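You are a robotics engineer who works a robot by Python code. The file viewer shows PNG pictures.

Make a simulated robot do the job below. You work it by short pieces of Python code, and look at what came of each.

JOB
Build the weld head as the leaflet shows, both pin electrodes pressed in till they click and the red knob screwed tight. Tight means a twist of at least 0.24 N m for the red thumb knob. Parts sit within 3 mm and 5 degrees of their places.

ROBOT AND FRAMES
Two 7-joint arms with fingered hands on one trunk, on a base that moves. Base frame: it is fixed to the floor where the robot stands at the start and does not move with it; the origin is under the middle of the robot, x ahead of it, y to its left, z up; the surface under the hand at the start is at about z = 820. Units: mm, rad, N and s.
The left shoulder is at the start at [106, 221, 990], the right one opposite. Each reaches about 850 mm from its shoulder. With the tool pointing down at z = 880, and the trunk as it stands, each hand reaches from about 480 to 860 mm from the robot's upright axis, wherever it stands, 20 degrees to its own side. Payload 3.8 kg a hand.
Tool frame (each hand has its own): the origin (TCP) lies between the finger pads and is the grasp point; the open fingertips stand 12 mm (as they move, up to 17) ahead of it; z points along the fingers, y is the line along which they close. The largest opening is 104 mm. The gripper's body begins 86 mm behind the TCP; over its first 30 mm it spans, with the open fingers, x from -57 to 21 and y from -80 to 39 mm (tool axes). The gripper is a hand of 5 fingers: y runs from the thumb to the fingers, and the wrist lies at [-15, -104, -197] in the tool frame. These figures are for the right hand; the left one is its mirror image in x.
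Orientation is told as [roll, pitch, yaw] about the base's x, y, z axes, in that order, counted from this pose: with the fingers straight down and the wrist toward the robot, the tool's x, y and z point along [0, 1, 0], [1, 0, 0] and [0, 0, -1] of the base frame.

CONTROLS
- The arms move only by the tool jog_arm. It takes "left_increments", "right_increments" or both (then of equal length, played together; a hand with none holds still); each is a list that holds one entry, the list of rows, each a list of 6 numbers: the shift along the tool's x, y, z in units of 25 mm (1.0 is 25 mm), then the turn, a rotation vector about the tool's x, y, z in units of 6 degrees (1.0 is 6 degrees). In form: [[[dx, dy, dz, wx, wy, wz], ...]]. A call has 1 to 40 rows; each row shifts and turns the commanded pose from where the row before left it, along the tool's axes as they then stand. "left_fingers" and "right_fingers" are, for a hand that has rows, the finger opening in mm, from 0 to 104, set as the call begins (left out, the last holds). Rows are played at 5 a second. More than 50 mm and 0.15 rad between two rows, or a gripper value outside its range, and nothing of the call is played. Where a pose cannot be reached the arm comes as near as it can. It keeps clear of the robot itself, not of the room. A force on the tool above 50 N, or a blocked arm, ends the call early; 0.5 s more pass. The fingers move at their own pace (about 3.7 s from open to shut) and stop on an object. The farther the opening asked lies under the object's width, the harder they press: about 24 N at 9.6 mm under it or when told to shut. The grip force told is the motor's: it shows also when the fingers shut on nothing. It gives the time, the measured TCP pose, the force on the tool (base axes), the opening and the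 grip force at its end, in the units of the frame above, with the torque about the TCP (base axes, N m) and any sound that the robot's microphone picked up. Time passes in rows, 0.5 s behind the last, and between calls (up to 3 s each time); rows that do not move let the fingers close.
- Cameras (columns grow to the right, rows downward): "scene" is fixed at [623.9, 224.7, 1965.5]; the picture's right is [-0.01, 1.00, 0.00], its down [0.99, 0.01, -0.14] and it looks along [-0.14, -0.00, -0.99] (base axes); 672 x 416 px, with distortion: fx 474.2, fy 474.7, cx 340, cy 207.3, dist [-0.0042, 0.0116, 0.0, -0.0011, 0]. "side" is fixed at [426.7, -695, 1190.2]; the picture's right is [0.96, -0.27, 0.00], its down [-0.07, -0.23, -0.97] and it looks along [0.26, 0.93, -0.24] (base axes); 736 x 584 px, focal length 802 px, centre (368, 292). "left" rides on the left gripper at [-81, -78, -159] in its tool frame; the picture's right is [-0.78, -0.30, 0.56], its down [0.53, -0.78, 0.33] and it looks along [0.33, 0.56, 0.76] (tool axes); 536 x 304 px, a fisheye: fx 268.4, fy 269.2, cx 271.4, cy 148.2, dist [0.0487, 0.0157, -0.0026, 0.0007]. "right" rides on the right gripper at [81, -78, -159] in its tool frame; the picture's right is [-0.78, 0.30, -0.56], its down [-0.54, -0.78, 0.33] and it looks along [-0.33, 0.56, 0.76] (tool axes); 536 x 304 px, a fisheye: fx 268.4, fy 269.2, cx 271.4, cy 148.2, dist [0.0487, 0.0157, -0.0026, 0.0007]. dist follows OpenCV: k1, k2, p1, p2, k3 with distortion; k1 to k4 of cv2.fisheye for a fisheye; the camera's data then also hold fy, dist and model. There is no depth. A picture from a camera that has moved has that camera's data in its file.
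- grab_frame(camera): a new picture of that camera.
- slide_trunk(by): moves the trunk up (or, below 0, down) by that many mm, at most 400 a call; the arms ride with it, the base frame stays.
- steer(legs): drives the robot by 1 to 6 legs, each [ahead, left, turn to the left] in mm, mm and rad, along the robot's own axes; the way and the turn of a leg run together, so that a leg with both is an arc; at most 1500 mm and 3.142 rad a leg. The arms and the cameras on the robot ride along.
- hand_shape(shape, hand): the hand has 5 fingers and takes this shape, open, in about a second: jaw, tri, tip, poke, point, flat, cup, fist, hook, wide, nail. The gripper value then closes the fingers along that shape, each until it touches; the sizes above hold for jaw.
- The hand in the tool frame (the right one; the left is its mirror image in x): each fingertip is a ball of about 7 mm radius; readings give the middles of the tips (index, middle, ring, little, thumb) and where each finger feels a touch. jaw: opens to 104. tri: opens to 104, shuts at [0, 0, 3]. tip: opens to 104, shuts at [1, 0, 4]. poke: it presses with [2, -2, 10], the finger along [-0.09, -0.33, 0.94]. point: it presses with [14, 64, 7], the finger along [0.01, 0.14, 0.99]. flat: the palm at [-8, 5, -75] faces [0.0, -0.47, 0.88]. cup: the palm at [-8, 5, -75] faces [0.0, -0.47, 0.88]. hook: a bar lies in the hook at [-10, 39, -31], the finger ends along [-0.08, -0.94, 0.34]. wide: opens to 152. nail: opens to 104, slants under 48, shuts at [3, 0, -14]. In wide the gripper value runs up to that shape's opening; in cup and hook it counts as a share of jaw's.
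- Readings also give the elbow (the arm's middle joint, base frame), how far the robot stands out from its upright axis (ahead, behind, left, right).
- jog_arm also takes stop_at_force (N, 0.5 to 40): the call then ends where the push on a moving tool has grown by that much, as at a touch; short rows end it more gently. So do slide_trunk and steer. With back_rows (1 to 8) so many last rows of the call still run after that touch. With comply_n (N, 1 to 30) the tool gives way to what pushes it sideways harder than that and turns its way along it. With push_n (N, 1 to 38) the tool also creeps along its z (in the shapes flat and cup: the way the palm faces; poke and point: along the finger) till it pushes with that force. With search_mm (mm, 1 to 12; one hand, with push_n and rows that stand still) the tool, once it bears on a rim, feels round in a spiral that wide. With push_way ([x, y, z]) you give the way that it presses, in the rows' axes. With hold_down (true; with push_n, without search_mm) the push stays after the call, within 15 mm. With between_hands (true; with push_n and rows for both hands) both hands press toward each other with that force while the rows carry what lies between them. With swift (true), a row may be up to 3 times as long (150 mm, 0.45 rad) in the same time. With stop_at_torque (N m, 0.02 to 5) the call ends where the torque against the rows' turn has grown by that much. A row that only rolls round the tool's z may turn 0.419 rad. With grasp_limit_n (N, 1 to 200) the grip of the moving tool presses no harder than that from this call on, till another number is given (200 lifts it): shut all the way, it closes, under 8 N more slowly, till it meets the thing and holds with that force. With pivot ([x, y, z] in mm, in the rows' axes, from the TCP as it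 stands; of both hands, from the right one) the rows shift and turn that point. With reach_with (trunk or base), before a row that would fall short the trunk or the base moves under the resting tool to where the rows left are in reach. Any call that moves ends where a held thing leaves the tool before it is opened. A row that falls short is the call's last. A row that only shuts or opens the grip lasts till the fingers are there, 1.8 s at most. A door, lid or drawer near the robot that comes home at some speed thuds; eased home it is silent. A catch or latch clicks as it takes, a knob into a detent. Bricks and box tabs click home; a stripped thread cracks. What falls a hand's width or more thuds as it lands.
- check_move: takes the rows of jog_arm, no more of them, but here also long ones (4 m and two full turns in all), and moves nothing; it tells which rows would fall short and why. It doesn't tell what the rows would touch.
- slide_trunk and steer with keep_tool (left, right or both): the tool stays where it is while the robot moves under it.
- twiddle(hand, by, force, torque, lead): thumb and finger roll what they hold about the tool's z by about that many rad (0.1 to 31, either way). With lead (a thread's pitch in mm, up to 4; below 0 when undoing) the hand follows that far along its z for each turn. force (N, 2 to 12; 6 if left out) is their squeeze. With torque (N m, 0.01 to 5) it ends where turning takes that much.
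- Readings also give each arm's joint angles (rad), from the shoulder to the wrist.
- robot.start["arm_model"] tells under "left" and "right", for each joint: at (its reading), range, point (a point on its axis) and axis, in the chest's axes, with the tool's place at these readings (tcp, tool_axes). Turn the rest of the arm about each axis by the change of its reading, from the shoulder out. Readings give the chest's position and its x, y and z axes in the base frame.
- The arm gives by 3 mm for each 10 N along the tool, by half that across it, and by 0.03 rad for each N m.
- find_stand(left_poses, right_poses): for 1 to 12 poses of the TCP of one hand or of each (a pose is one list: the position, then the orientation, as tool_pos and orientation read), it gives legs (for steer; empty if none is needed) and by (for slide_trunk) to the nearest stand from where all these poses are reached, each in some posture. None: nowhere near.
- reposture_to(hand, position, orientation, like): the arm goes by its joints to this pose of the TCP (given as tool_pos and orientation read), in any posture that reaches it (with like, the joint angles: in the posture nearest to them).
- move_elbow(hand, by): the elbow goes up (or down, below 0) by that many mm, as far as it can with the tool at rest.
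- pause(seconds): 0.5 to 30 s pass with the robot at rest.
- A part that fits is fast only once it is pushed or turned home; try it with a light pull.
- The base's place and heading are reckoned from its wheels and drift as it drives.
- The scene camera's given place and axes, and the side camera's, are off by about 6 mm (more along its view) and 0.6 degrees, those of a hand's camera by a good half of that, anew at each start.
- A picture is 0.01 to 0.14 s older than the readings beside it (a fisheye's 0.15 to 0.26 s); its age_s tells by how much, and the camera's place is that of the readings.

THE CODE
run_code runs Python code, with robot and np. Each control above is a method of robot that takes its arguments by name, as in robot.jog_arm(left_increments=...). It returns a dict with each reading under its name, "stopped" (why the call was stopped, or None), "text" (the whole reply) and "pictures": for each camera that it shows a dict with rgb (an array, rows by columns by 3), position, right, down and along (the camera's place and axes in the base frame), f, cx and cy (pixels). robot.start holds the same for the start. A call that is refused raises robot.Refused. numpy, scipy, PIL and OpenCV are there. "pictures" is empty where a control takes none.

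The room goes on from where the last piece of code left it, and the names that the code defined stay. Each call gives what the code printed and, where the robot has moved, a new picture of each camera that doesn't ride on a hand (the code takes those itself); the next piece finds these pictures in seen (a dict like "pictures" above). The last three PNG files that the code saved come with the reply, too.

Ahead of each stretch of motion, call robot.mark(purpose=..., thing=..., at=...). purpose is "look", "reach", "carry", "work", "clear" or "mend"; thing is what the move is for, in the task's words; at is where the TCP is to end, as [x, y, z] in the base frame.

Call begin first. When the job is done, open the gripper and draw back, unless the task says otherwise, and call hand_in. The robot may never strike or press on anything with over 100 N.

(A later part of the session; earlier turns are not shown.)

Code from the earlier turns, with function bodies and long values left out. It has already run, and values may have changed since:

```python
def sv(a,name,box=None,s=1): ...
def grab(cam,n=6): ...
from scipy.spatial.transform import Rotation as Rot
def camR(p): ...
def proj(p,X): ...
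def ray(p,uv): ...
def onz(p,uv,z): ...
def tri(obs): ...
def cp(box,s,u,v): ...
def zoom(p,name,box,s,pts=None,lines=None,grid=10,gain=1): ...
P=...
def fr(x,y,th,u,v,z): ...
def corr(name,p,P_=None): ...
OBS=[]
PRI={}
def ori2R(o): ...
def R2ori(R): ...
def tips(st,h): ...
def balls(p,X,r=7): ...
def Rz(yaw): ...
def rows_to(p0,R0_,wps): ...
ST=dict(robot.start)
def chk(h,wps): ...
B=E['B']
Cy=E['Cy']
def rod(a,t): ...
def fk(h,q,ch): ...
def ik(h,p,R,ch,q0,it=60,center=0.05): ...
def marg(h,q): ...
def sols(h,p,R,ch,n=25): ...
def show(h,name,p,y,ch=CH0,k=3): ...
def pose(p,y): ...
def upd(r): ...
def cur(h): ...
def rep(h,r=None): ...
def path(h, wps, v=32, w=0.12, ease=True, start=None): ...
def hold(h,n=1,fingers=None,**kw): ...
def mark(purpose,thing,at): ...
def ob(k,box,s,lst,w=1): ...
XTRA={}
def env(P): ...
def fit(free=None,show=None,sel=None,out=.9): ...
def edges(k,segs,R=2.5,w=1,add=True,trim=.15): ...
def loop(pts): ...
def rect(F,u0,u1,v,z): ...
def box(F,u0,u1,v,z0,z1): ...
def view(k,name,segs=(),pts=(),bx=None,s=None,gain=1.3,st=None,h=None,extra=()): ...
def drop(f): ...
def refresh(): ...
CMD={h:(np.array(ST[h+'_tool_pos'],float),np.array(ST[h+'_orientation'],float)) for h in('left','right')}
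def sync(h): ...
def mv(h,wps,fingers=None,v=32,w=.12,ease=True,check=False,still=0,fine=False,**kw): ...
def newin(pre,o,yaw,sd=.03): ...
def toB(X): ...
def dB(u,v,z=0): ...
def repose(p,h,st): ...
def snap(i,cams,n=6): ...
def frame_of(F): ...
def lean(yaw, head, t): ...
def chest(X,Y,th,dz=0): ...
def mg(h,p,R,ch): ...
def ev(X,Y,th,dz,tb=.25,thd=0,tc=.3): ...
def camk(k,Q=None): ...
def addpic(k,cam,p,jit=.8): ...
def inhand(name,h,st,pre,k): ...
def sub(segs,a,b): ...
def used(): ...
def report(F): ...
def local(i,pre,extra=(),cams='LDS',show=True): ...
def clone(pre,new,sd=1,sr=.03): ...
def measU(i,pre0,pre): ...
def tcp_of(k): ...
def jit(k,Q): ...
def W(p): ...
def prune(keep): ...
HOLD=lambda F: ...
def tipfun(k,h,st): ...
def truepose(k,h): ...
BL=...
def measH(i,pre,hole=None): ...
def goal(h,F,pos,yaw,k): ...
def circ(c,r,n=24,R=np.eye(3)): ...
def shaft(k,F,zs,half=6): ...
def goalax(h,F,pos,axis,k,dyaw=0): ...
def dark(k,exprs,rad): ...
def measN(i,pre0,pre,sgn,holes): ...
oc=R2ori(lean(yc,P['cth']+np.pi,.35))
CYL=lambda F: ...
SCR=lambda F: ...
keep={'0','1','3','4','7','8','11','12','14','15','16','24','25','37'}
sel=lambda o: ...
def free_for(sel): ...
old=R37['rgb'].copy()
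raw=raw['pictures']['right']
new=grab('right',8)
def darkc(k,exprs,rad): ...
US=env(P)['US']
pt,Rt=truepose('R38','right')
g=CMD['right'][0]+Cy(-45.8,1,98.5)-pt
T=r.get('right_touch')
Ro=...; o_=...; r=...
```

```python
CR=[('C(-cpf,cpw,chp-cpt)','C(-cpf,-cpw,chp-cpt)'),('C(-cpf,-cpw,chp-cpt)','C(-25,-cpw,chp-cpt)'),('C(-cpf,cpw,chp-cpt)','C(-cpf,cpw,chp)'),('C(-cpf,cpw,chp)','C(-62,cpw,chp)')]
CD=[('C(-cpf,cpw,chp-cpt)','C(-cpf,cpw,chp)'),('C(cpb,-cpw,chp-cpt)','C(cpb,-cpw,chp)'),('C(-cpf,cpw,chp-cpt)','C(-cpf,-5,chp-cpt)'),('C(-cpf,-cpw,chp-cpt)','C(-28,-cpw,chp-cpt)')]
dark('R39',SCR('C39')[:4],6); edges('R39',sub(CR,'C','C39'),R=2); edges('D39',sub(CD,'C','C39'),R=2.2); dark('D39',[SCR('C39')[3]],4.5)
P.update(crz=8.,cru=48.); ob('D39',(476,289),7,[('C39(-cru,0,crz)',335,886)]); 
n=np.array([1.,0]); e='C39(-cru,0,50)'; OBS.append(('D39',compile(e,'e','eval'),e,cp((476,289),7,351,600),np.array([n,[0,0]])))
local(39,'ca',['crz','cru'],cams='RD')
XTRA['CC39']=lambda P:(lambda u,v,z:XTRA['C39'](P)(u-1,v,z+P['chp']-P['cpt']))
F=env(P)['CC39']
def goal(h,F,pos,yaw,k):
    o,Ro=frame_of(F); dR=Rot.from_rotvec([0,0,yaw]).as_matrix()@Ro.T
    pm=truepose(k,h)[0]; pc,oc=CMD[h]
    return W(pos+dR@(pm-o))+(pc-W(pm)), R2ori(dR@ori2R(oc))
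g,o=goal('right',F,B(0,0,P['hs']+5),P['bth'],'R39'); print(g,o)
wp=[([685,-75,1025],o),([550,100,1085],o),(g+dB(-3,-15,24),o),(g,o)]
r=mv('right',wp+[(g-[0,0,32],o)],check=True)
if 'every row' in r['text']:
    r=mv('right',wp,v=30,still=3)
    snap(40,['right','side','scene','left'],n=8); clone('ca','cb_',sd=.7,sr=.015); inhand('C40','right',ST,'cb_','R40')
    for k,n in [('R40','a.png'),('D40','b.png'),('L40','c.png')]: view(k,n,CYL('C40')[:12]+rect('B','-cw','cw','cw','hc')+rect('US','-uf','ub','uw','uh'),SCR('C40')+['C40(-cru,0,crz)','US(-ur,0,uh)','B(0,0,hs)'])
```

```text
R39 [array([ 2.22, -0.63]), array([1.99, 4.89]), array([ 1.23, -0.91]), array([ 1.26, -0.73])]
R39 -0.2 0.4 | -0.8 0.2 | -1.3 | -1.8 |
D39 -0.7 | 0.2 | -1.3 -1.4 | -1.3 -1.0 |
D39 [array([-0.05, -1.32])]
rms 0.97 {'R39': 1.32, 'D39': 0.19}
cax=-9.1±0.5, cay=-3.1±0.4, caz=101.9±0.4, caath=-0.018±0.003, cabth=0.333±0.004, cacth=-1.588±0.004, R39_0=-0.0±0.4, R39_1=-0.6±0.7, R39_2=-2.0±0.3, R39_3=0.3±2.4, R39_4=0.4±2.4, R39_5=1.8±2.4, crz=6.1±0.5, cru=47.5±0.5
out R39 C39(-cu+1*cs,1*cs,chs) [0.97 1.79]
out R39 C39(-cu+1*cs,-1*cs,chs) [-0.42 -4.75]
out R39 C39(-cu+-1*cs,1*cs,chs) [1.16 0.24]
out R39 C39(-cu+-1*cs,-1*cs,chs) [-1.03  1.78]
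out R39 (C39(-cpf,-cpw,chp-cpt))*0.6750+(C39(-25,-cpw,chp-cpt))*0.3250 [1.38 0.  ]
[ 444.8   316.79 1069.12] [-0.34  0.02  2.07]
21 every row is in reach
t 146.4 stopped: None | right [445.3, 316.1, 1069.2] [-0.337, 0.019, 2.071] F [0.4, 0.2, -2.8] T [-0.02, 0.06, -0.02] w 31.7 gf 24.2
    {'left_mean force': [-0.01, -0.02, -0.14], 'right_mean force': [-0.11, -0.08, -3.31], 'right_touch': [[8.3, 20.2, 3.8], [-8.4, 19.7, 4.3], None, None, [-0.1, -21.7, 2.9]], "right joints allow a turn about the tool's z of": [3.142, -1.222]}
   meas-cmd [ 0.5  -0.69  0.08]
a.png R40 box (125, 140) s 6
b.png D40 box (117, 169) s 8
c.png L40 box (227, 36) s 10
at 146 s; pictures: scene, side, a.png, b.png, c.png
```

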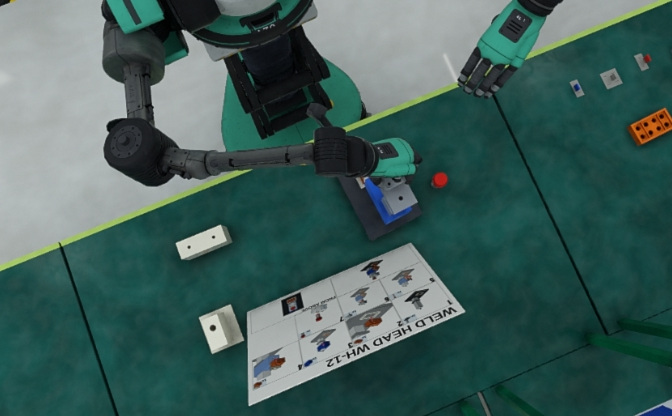

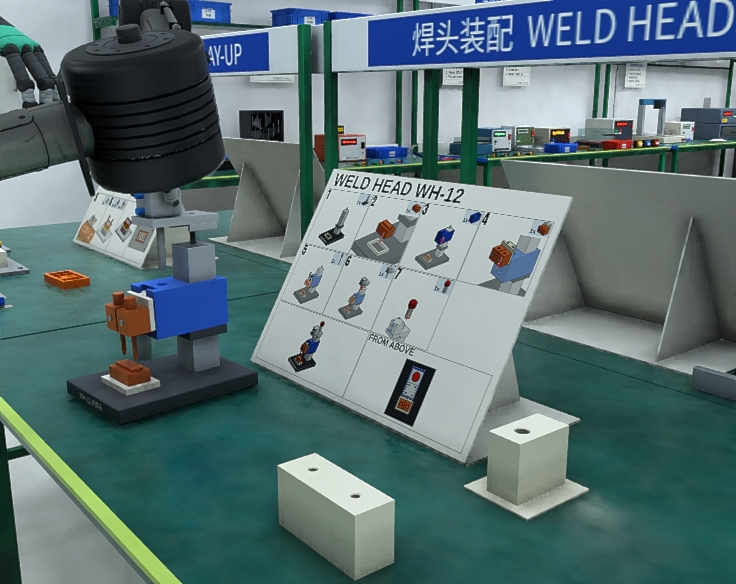

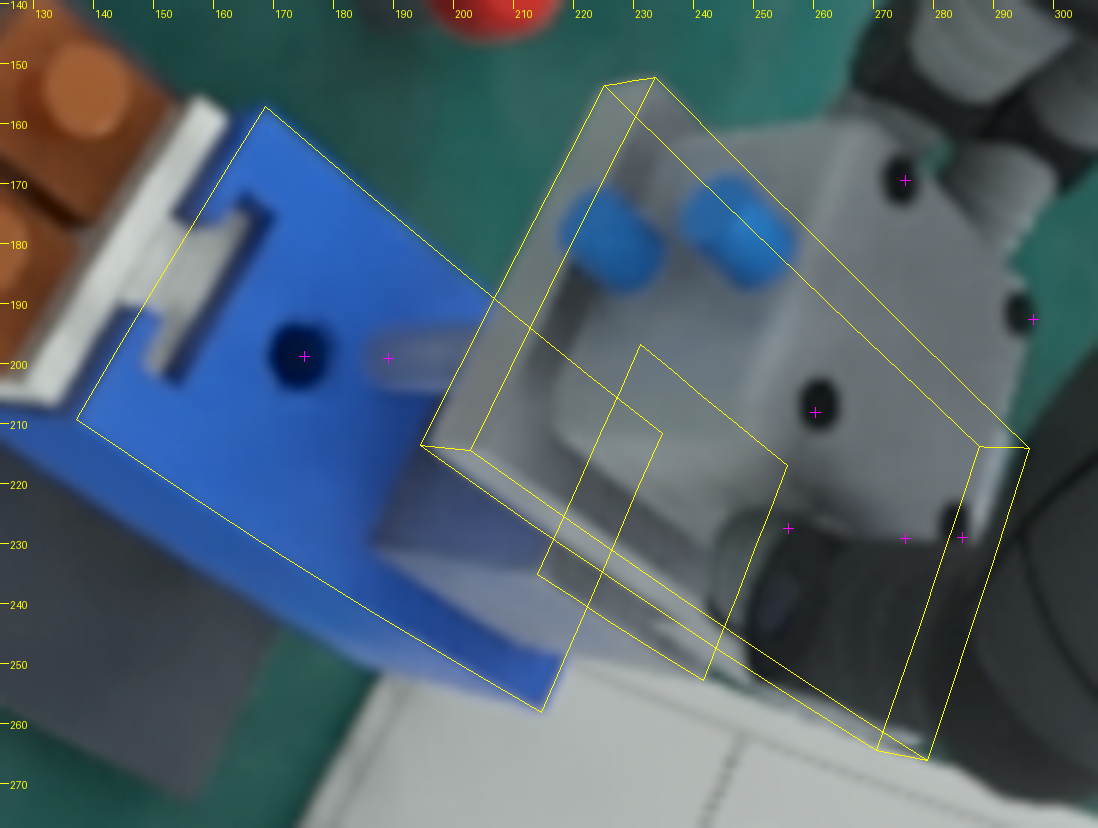

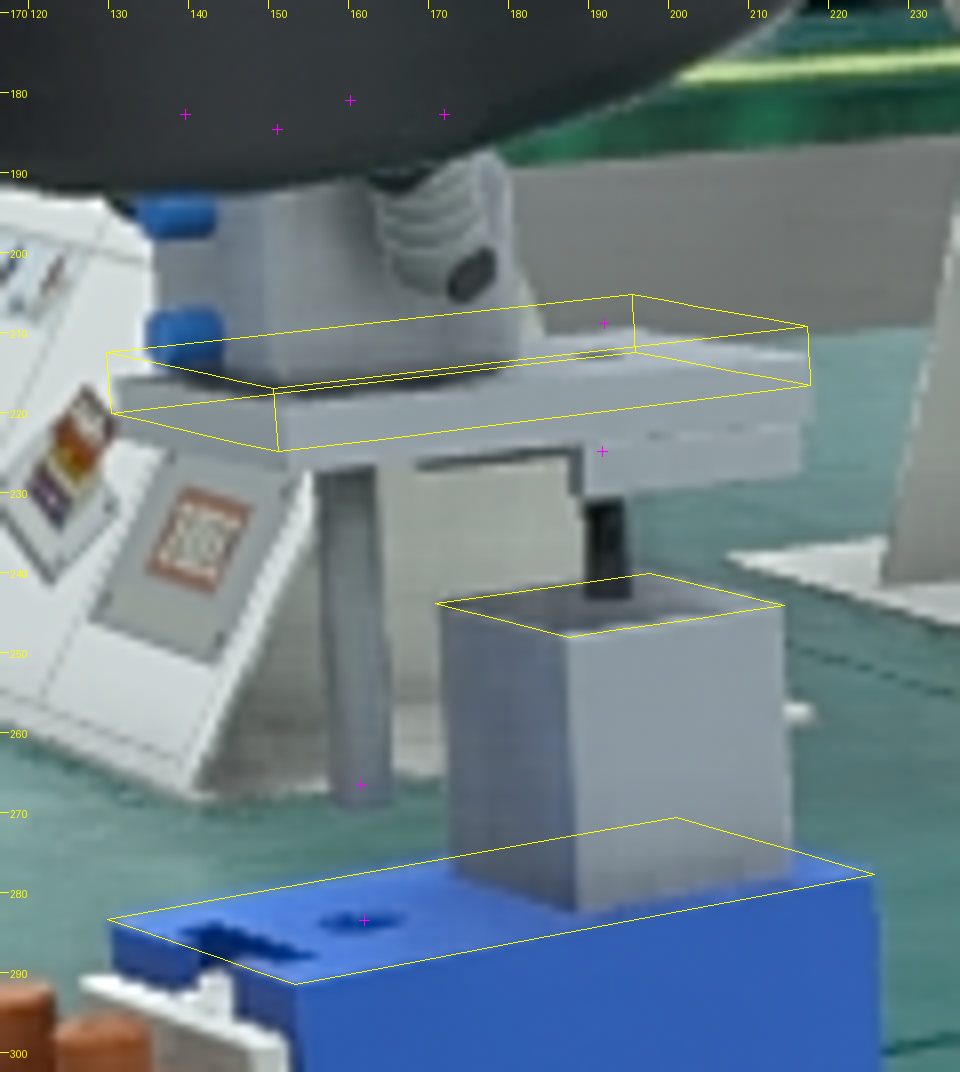

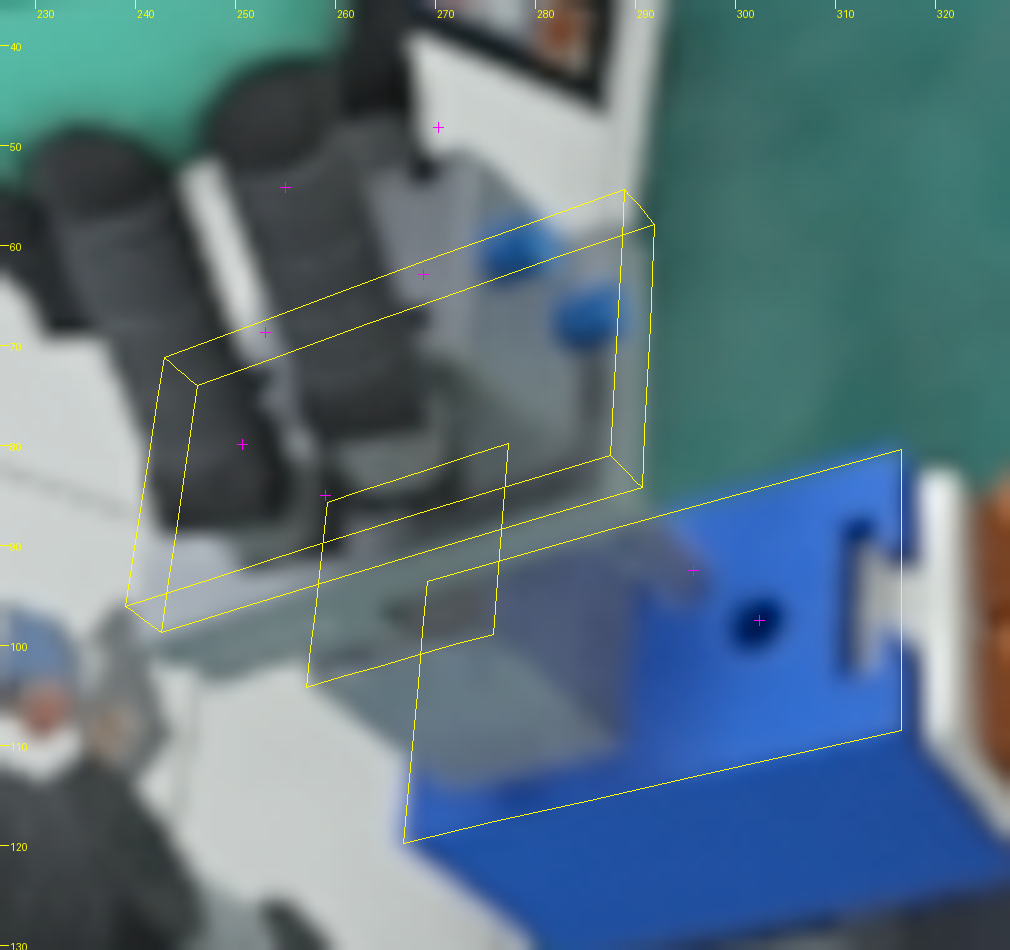

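```python
drop(lambda o:o[0][1:] in('39','40'))
newin('cb_',[-9.3,-1.2,107.5],-np.pi/2,sd=.05); P['cb_bth']=.355; PRI['cb_bth']=(.355,.05); P['crz']=7.3; PRI['crz']=(7.3,.7); PRI['cru']=(48,.4); P['cru']=48
ob('R40',(125,140),6,[('C40(-cu-cs,cs,chs)',900,180),('C40(-cu+cs,cs,chs)',1020,313),('C40(-cu-cs,-cs,chs)',819,404),('US(-ur,0,uh)',299,356)],1.5)
ob('R40',(125,140),6,[('C40(-cru,0,crz)',388,357),('C40(-cu+cs,-cs,chs)',955,527)],.7)
ob('L40',(227,36),10,[('US(-ur,0,uh)',756,625)])
ob('D40',(117,169),8,[('C40(-cru,0,crz)',361,801),('C40(cpb,-cpw,chp)',809,358),('C40(-cpf,cpw,chp)',110,377)],.6)
local(40,'cb_',['crz','cru'],cams='RDLS',show=False)
CE=[('US(-uf,uw,uh)','US(-30,uw,uh)'),('US(-40,-uw,0)','US(ub,-uw,0)'),('US(ub,-uw,0)','US(ub,-uw,uh)'),('US(-uf,-uw,uh)','US(-20,-uw,uh)')]
CD2=[('C(-cpf,cpw,chp-cpt)','C(-cpf,cpw,chp)'),('C(cpb,-cpw,chp-cpt)','C(cpb,-cpw,chp)'),('C(cpb,-cpw,chp)','C(cpb,cpw,chp)'),('C(-cpf,cpw,chp-cpt)','C(-cpf,10,chp-cpt)')]
CL=[('C(-cpf,cpw,chp-cpt)','C(-cpf,-cpw,chp-cpt)'),('C(cpb,cpw,chp)','C(-5,cpw,chp)'),('C(-cpf,cpw,chp-cpt)','C(-30,cpw,chp-cpt)')]
CS=[('C(cpb,-cpw,chp)','C(cpb,cpw,chp)'),('C(cpb,cpw,chp)','C(-20,cpw,chp)')]
edges('R40',sub(CR,'C','C40')+CE,R=2); edges('D40',sub(CD2,'C','C40'),R=1.6); edges('L40',sub(CL,'C','C40')+BL[:2]+BL[3:4],R=1.6); edges('S40',sub(CS[1:],'C','C40'),R=1.2)
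local(40,'cb_',['crz','cru'],cams='RDLS')
C40=env(P)['C40']; XTRA['CC40']=lambda P:(lambda u,v,z:XTRA['C40'](P)(u-1,v,z+P['chp']-P['cpt'])); report(env(P)['CC40']); print('rod',toB(C40(-P['cru'],0,P['crz'])),toB(US(-P['ur'],0,P['uh'])))
for k,n in [('S40','a.png'),('D40','b.png'),('R40','c.png')]: view(k,n,CYL('C40')[:12],['C40(-1,0,chp)','C40(-cru,0,crz)','C40(-cru,0,55)','US(-ur,0,uh)','B(0,0,hs)'],s=20 if k[0]=='S' else None)
```

```text
rms 0.24 {'L40': 0.09, 'D40': 0.31, 'R40': 0.22}

R40 0.0 0.0 | 0.9 0.9 | -0.4 | -1.1 | -0.5 -0.6 | 0.0 -0.3 | -0.4 -0.5 | -0.3 -0.4 |
D40 0.0 | -0.3 | 0.0 -0.2 | 0.7 |
L40 0.6 0.5 | -0.2 | -0.3 -0.2 | 0.0 -0.1 | 0.1 0.3 | 0.1 0.1 |
S40 0.1 0.1 |
rms 0.23 {'L40': 0.1, 'D40': 0.2, 'R40': 0.29, 'S40': 0.19}
cb_x=-7.7±0.3, cb_y=-1.8±0.4, cb_z=106.6±0.4, cb_ath=-0.001±0.003, cb_bth=0.358±0.003, cb_cth=-1.576±0.004, R40_0=0.2±0.2, R40_1=0.9±0.3, R40_2=-0.6±0.4, R40_3=-0.4±2.0, R40_4=-4.4±1.9, R40_5=-0.3±2.1, L40_0=-0.0±0.7, L40_1=-0.3±0.6, L40_2=0.2±0.7, L40_3=-0.7±2.0, L40_4=0.2±2.0, L40_5=-0.2±2.1, crz=7.7±0.5, cru=47.7±0.3
out R40 (C40(-cpf,cpw,chp))*0.5000+(C40(-62,cpw,chp))*0.5000 [1.01 0.  ]
in B: [  3.71   3.99 213.79] rot (mrad about u,v,z): [-20.16  17.27   6.67]
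rod [-43.96   2.55 158.34] [-46.76  -0.1  139.77]
a.png S40 box (359, 148) s 20
b.png D40 box (118, 197) s 9
c.png R40 box (162, 140) s 7
at 146 s; pictures: a.png, b.png, c.png
```

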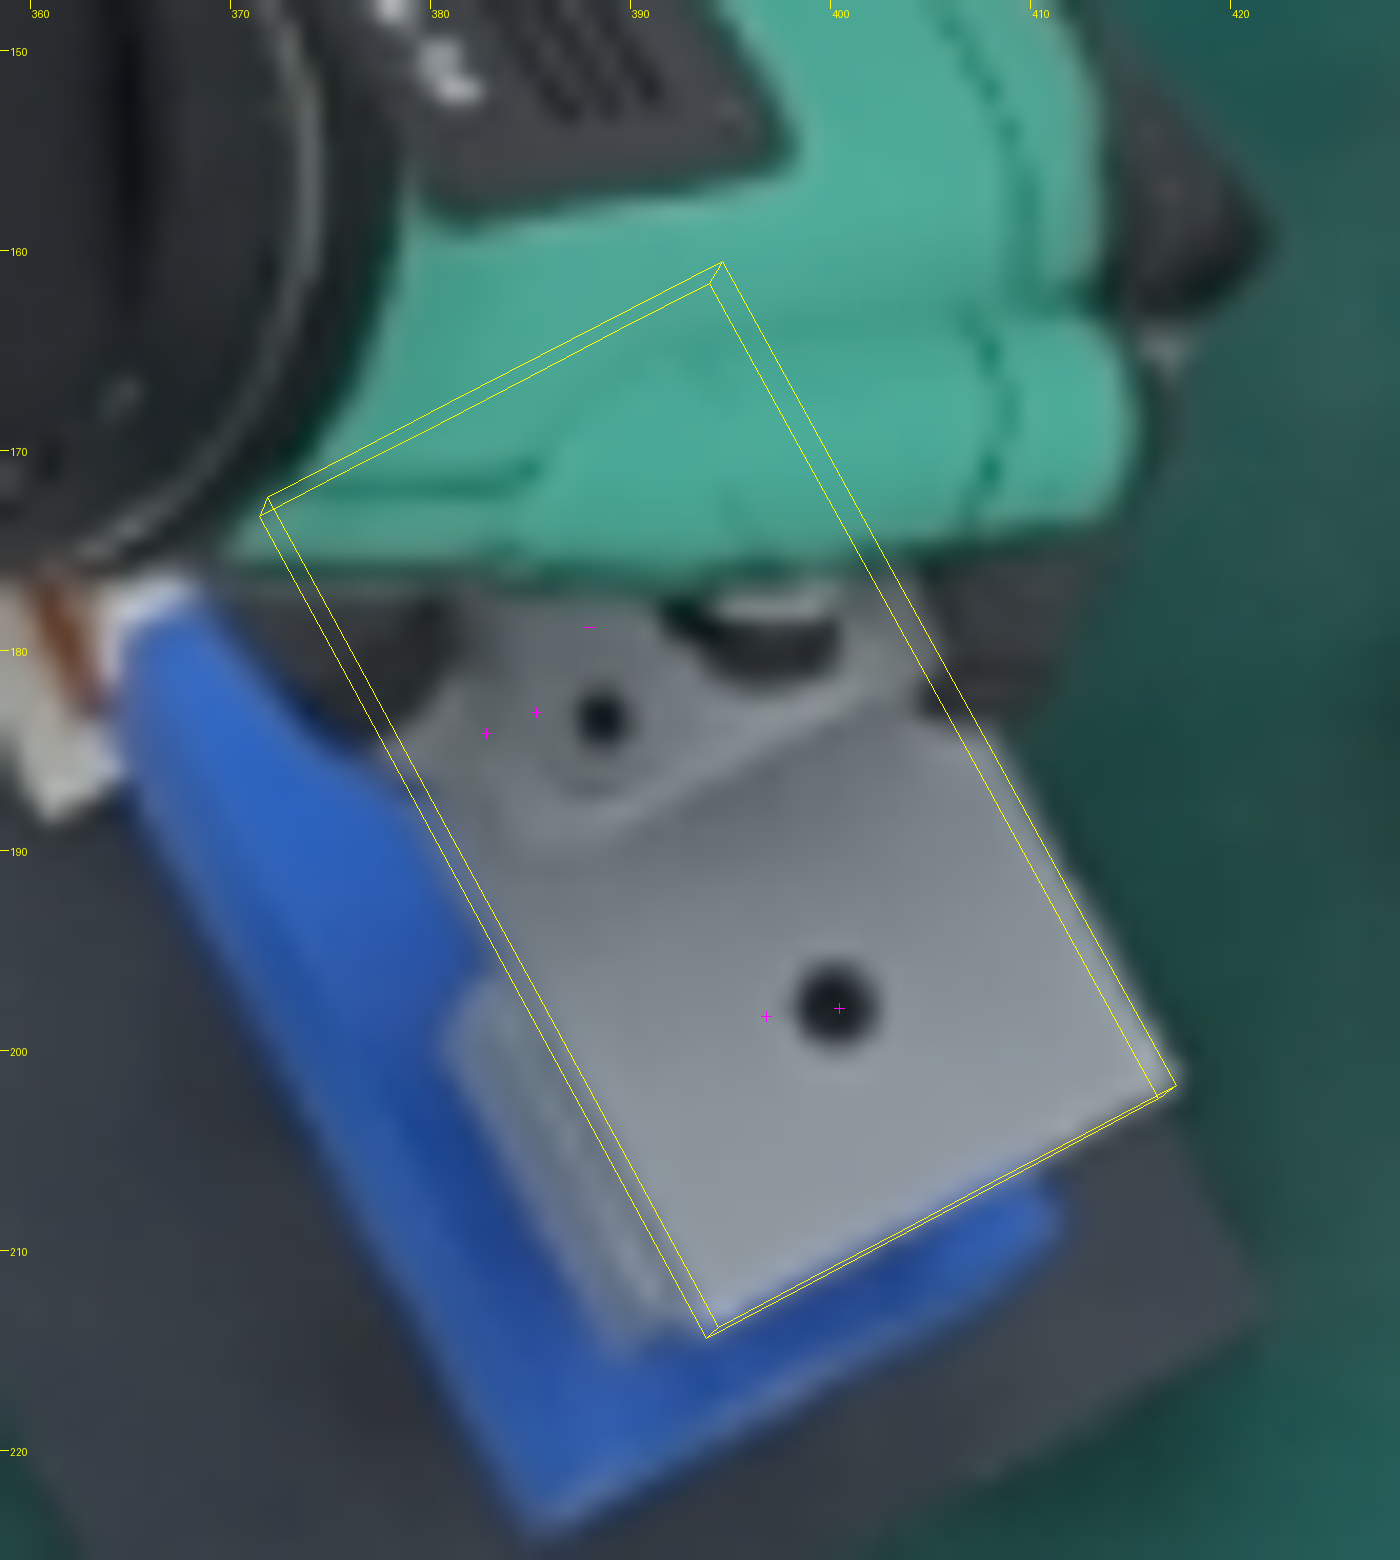

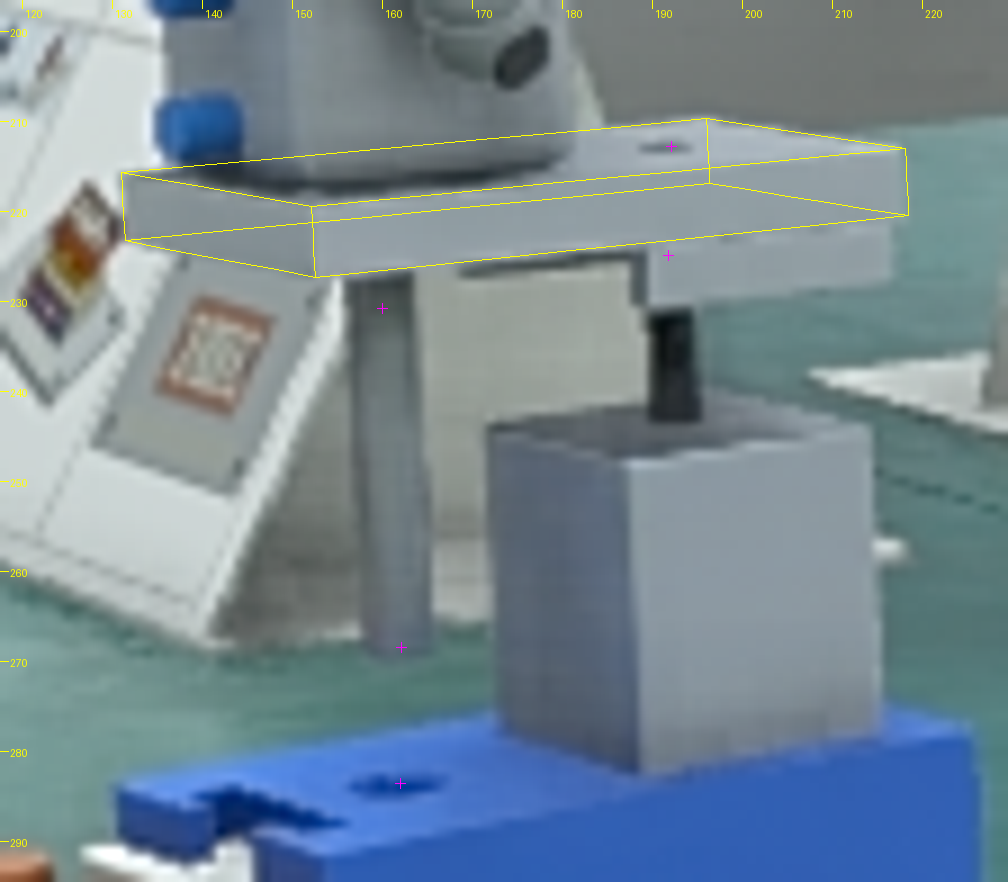

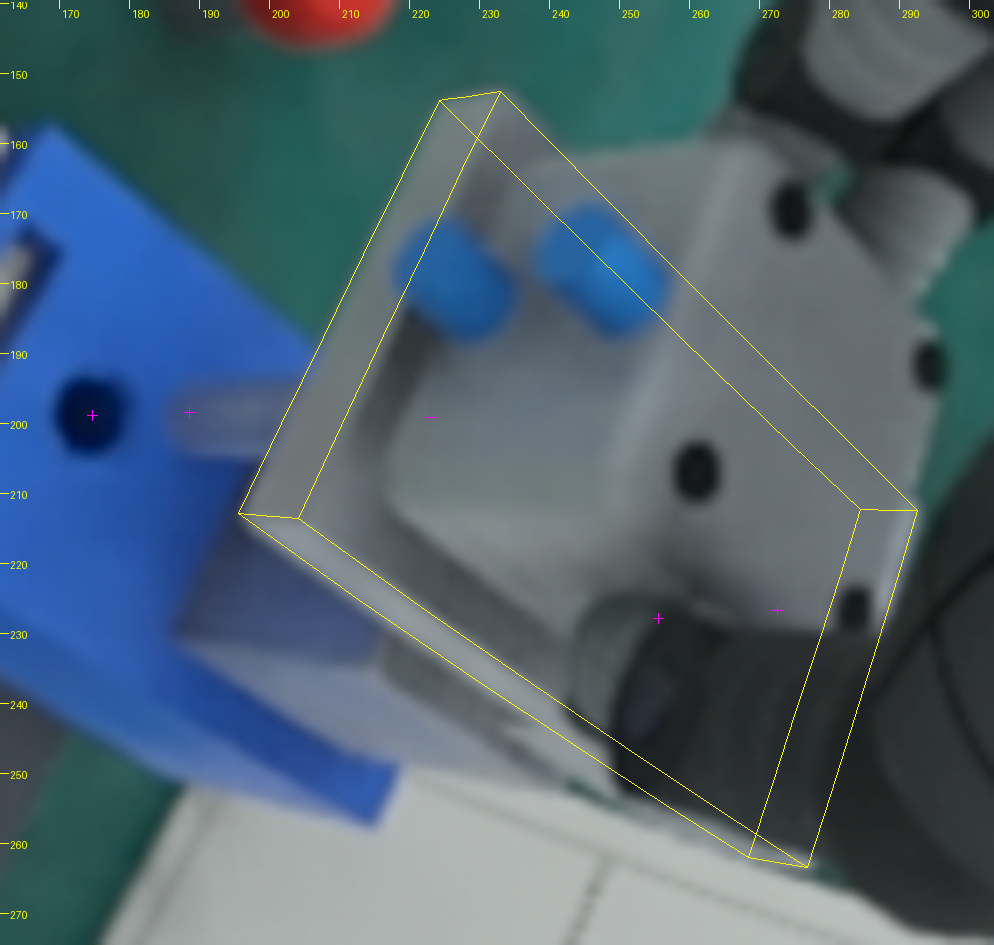

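```python
g,o=goal('right',env(P)['CC40'],B(.3,0,P['hs']+2),P['bth'],'R40'); print(g-CMD['right'][0],o)
r=mv('right',[(g+[0,0,2],o),(g,o)],v=3,w=.02,still=3)
def measC(i,pre0,pre,rod=True):
    snap(i,['right','side','scene','left'],n=8); F=f'C{i}'; clone(pre0,pre,sd=.5,sr=.01); inhand(F,'right',ST,pre,f'R{i}')
    for it in range(2):
        drop(lambda o:o[0][1:]==str(i))
        dark(f'R{i}',[f'{F}(-cu-cs,-cs,chs)'],6)
        edges(f'R{i}',sub(CR[:3],'C',F)+CE,R=2.5-it); edges(f'D{i}',sub(CD2,'C',F),R=2-it*.7); edges(f'L{i}',sub(CL,'C',F)+BL[:2]+BL[3:4],R=1.4); edges(f'S{i}',sub(CS[1:],'C',F),R=1.2)
        local(i,pre,cams='RDLS',show=it==1)
    XTRA[f'CC{i}']=lambda P:(lambda u,v,z:XTRA[F](P)(u-1.3,v,z+P['chp']-P['cpt'])); E=env(P); report(E[f'CC{i}']); print('rod',toB(E[F](-P['cru'],0,P['crz'])),toB(US(-P['ur'],0,P['uh'])))
    for k,n,bx,s in [('S','a.png',(375,180,425,225),20),('D','b.png',(120,200,230,300),10),('R','c.png',(150,160,260,270),9)]: view(k+str(i),n,[],[F+'(-1.3,0,chp)',F+'(-cru,0,crz)','US(-ur,0,uh)','B(0,0,hs)'],bx=bx,s=s)
    return E[f'CC{i}']
CC41=measC(41,'cb_','cc_')
```

```text
[-1.46 -5.73 -3.96] [-0.36  0.    2.06]
t 148.1 stopped: None | right [443.6, 310.3, 1065.3] [-0.355, -0.001, 2.061] F [-0.5, 0.5, -3.0] T [0.0, 0.0, 0.04] w 31.7 gf 24.0
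    {'left_mean force': [0.48, -0.17, 0.38], 'right_mean force': [-0.36, 0.13, -3.22], 'right_touch': [[8.3, 19.9, 3.2], [-8.9, 19.6, 3.9], None, None, [0.3, -21.7, 2.7]], "right joints allow a turn about the tool's z of": [3.316, -1.396]}
   meas-cmd [ 0.26 -0.76  0.14]
R41 [array([0.21, 0.17])]
R41 -0.1 -0.2 | 0.7 0.5 | -0.2 | -0.6 -0.6 | -0.1 -0.4 | -0.8 -0.8 | -0.5 -0.6 |
D41 0.8 | 0.9 | -0.1 -0.2 | 0.6 |
L41 -0.8 -0.5 | 0.6 | -0.8 -0.8 | -0.3 -0.4 | -0.4 -0.3 | -0.2 -0.2 |
S41 0.3 0.2 |
rms 0.15 {'S41': 0.2, 'L41': 0.11, 'R41': 0.17, 'D41': 0.08}

R41 [array([ 0.09, -0.03])]
R41 -0.1 -0.1 | 0.5 0.3 | -0.4 | 0.0 -0.1 | 0.3 0.0 | -0.2 -0.2 | -0.1 -0.2 |
D41 -0.2 | 0.1 | 0.1 0.1 | 0.2 |
L41 -0.3 0.1 | -0.1 | -0.3 -0.2 | 0.0 -0.1 | 0.0 0.1 | 0.1 0.1 |
S41 0.3 0.3 |
rms 0.14 {'S41': 0.2, 'L41': 0.12, 'R41': 0.17, 'D41': 0.1}
cc_x=-7.8±0.3, cc_y=-1.8±0.3, cc_z=106.7±0.4, cc_ath=0.003±0.004, cc_bth=0.357±0.003, cc_cth=-1.567±0.006, R41_0=0.9±0.3, R41_1=0.4±0.3, R41_2=-0.6±0.4, R41_3=-0.9±2.1, R41_4=-2.3±2.2, R41_5=-0.5±2.2, L41_0=-0.2±0.7, L41_1=-0.5±0.6, L41_2=0.2±0.7, L41_3=-0.5±2.0, L41_4=-0.0±2.1, L41_5=-0.7±2.1
in B: [  0.16  -0.65 210.51] rot (mrad about u,v,z): [-4.22  0.66  4.81]
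rod [-46.29  -1.11 154.26] [-46.76  -0.1  139.77]
a.png S41 box (375, 180) s 20
b.png D41 box (120, 200) s 10
c.png R41 box (150, 160) s 9
at 148 s; pictures: scene, side, a.png, b.png, c.png
```

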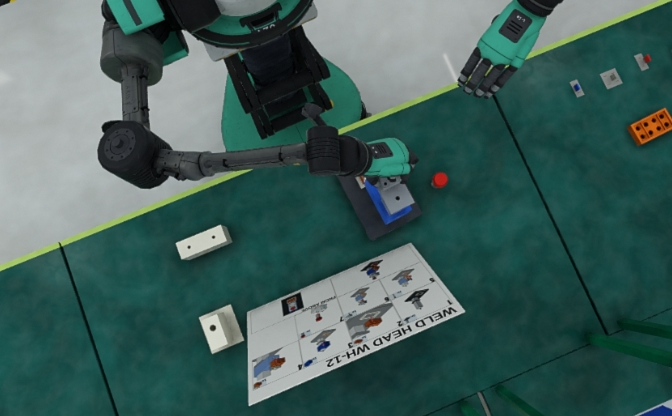

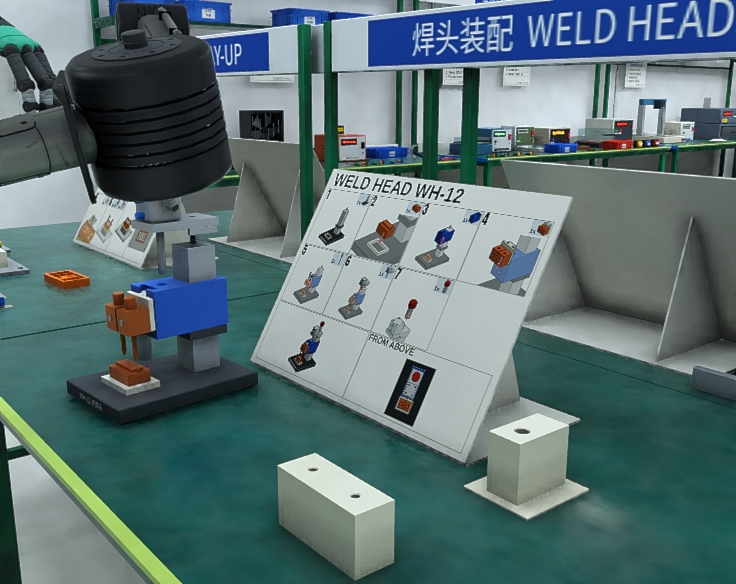

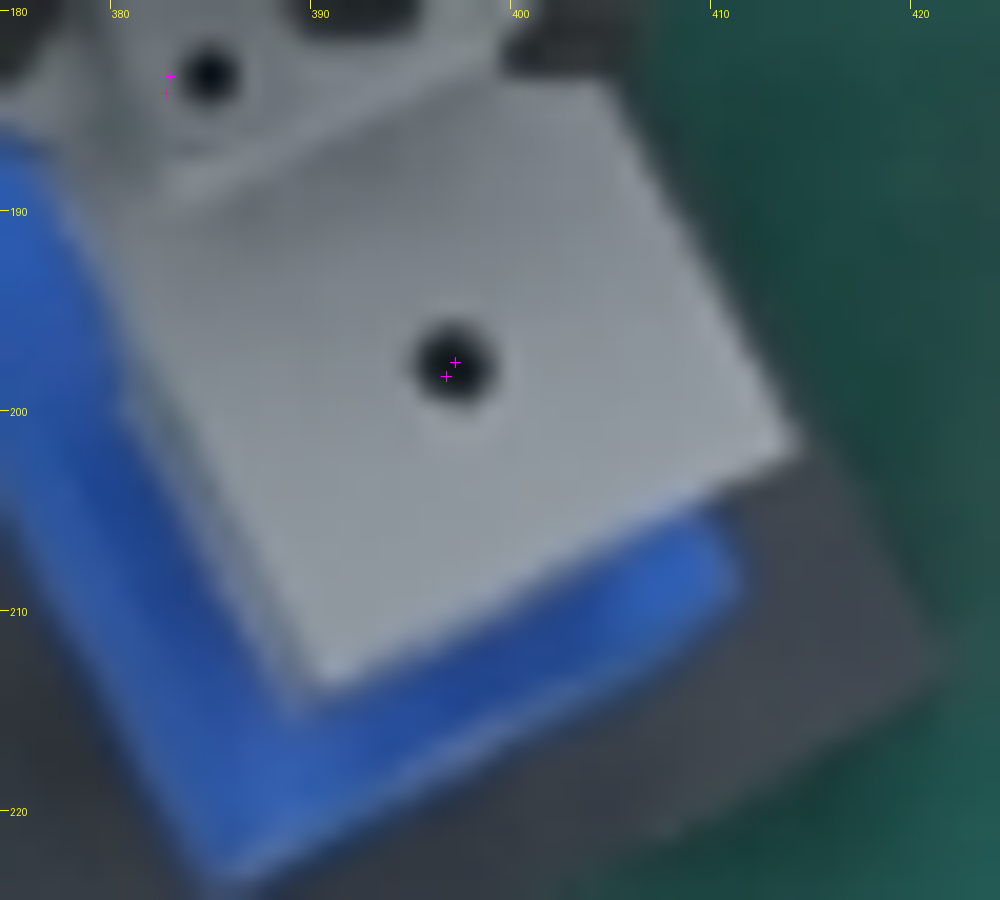

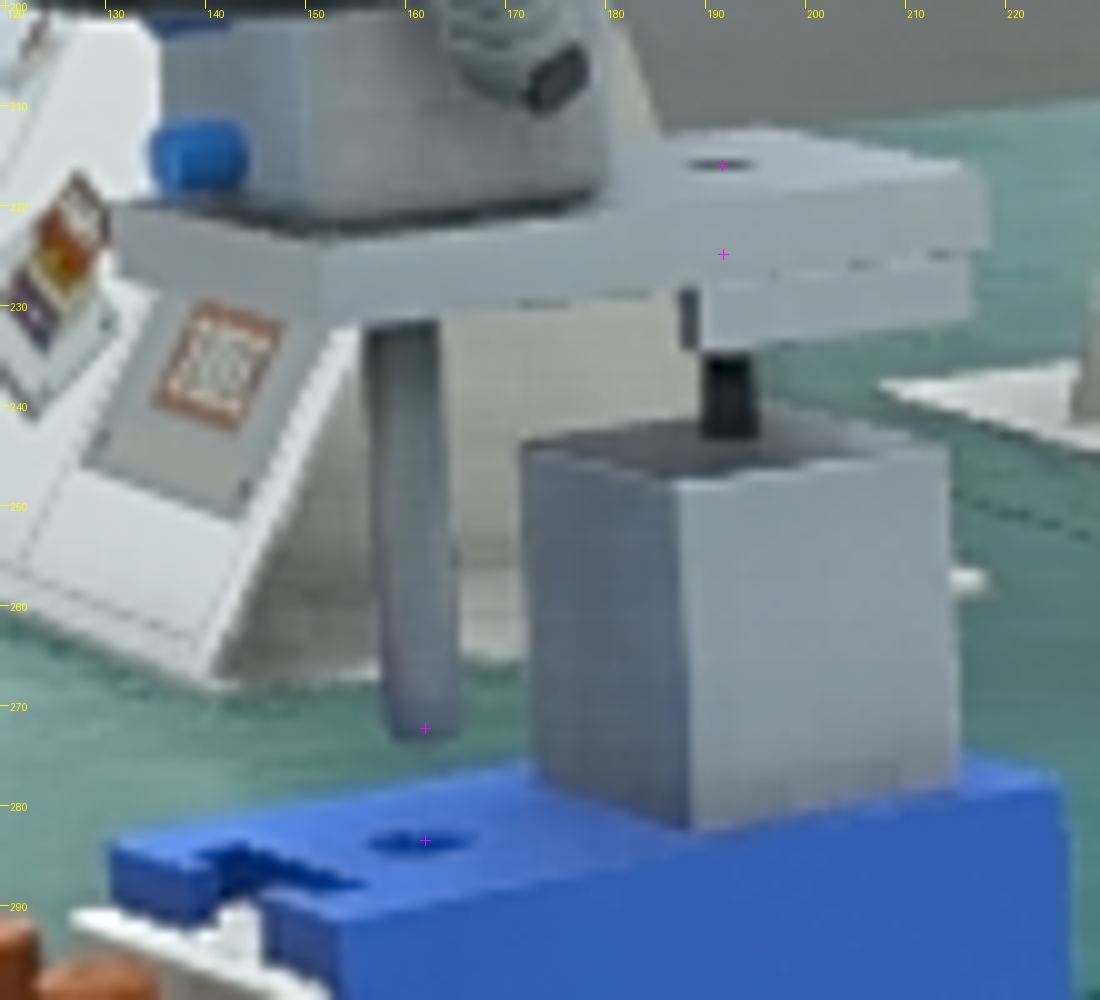

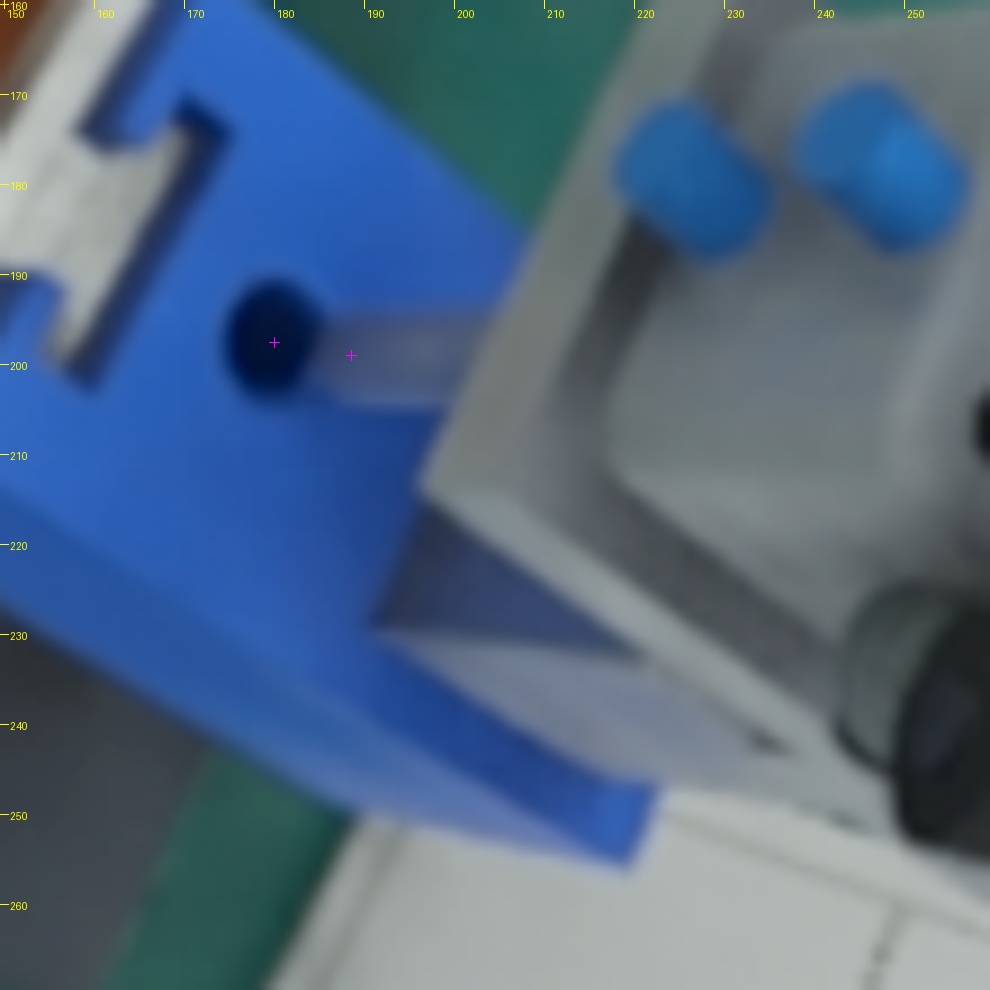

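```python
p0,o0=CMD['right']; p1=p0+dB(0,.8,0)
r=mv('right',[(p1-[0,0,.8],o0),(p1-[0,0,29],o0)],v=1.6,stop_at_force=3.5)
r=upd(robot.pause(seconds=.6)); rep('right',r)
CC42=measC(42,'cc_','cd_')
```

```text
t 149.9 stopped: stopped in row 6 (right hand): the force on the tool changed by as much as was asked; the commanded pose now lies on the row's line, as far along as the tool got | right [443.3, 311.1, 1061.9] [-0.356, 0.001, 2.06] F [-0.4, -1.9, -1.7] T [-0.03, -0.04, -0.01] w 31.3 gf 23.7
    {'right_touch': [[9.0, 19.4, 4.2], [-8.4, 20.0, 4.0], None, None, [1.3, -22.1, 3.6]], "right joints allow a turn about the tool's z of": [3.491, -1.571], 'stopped in row 6 (right hand)': "the force on the tool changed by as much as was asked; the commanded pose now lies on the row's line, as far along as the tool got"}
   meas-cmd [ 0.34 -0.66 25.74]
t 150.5 stopped: None | right [443.3, 311.1, 1061.9] [-0.356, 0.001, 2.06] F [-1.4, -1.4, -1.7] T [0.0, -0.03, -0.03] w 31.3 gf 24.1
    {'left_mean force': [0.01, -0.35, -0.12], 'right_mean force': [-1.05, -1.15, -1.33], 'right_touch': [[8.9, 19.4, 3.6], [-8.3, 19.7, 3.9], None, None, [0.1, -23.1, 3.1]]}
R42 [array([-0.73, -0.2 ])]
R42 -0.3 -0.6 | 1.2 0.6 | 0.5 | -0.7 -0.7 | 0.0 -0.2 | -0.4 -0.4 | -0.5 -0.5 |
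D42 -0.8 | 0.9 | 0.8 0.6 | 1.8 |
L42 -0.5 -0.3 | 0.4 | -1.3! -1.0 | -0.4 -0.4 | -0.3 -0.2 | -0.2 -0.2 |
S42 0.5 0.4 |
rms 0.28 {'R42': 0.23, 'S42': 0.25, 'D42': 0.5, 'L42': 0.17}

out D42 (C42(-cpf,cpw,chp-cpt))*0.5000+(C42(-cpf,cpw,chp))*0.5000 [1.03 0.  ]
R42 [array([-0.09, -0.19])]
R42 -0.5 -0.5 | 0.6 0.3 | 0.1 | -0.2 -0.3 | 0.3 0.1 | -0.1 -0.1 | -0.1 -0.1 |
D42 -1.0 | 0.6 | 0.4 0.4 | 0.8 |
L42 -0.4 0.0 | -0.1 | -0.8 -0.5 | -0.1 -0.1 | 0.2 0.3 | 0.1 0.1 |
S42 0.3 0.4 |
rms 0.27 {'R42': 0.22, 'S42': 0.23, 'D42': 0.47, 'L42': 0.2}
cd_x=-9.3±0.3, cd_y=-2.1±0.3, cd_z=106.7±0.4, cd_ath=0.010±0.004, cd_bth=0.342±0.003, cd_cth=-1.558±0.006, R42_0=-0.2±0.3, R42_1=0.1±0.3, R42_2=-0.7±0.4, R42_3=-0.8±2.1, R42_4=-4.6±2.2, R42_5=0.4±2.2, L42_0=-0.3±0.7, L42_1=-0.7±0.6, L42_2=0.3±0.7, L42_3=-0.0±2.0, L42_4=-0.0±2.1, L42_5=-0.7±2.1
out D42 (C42(-cpf,cpw,chp-cpt))*0.5000+(C42(-cpf,cpw,chp))*0.5000 [1. 0.]
in B: [ -0.26   0.48 207.59] rot (mrad about u,v,z): [-14.22 -17.19  12.82]
rod [-45.69  -0.91 150.53] [-46.76  -0.1  139.77]
a.png S42 box (375, 180) s 20
b.png D42 box (120, 200) s 10
c.png R42 box (150, 160) s 9
at 150 s; pictures: scene, side, a.png, b.png, c.png
```

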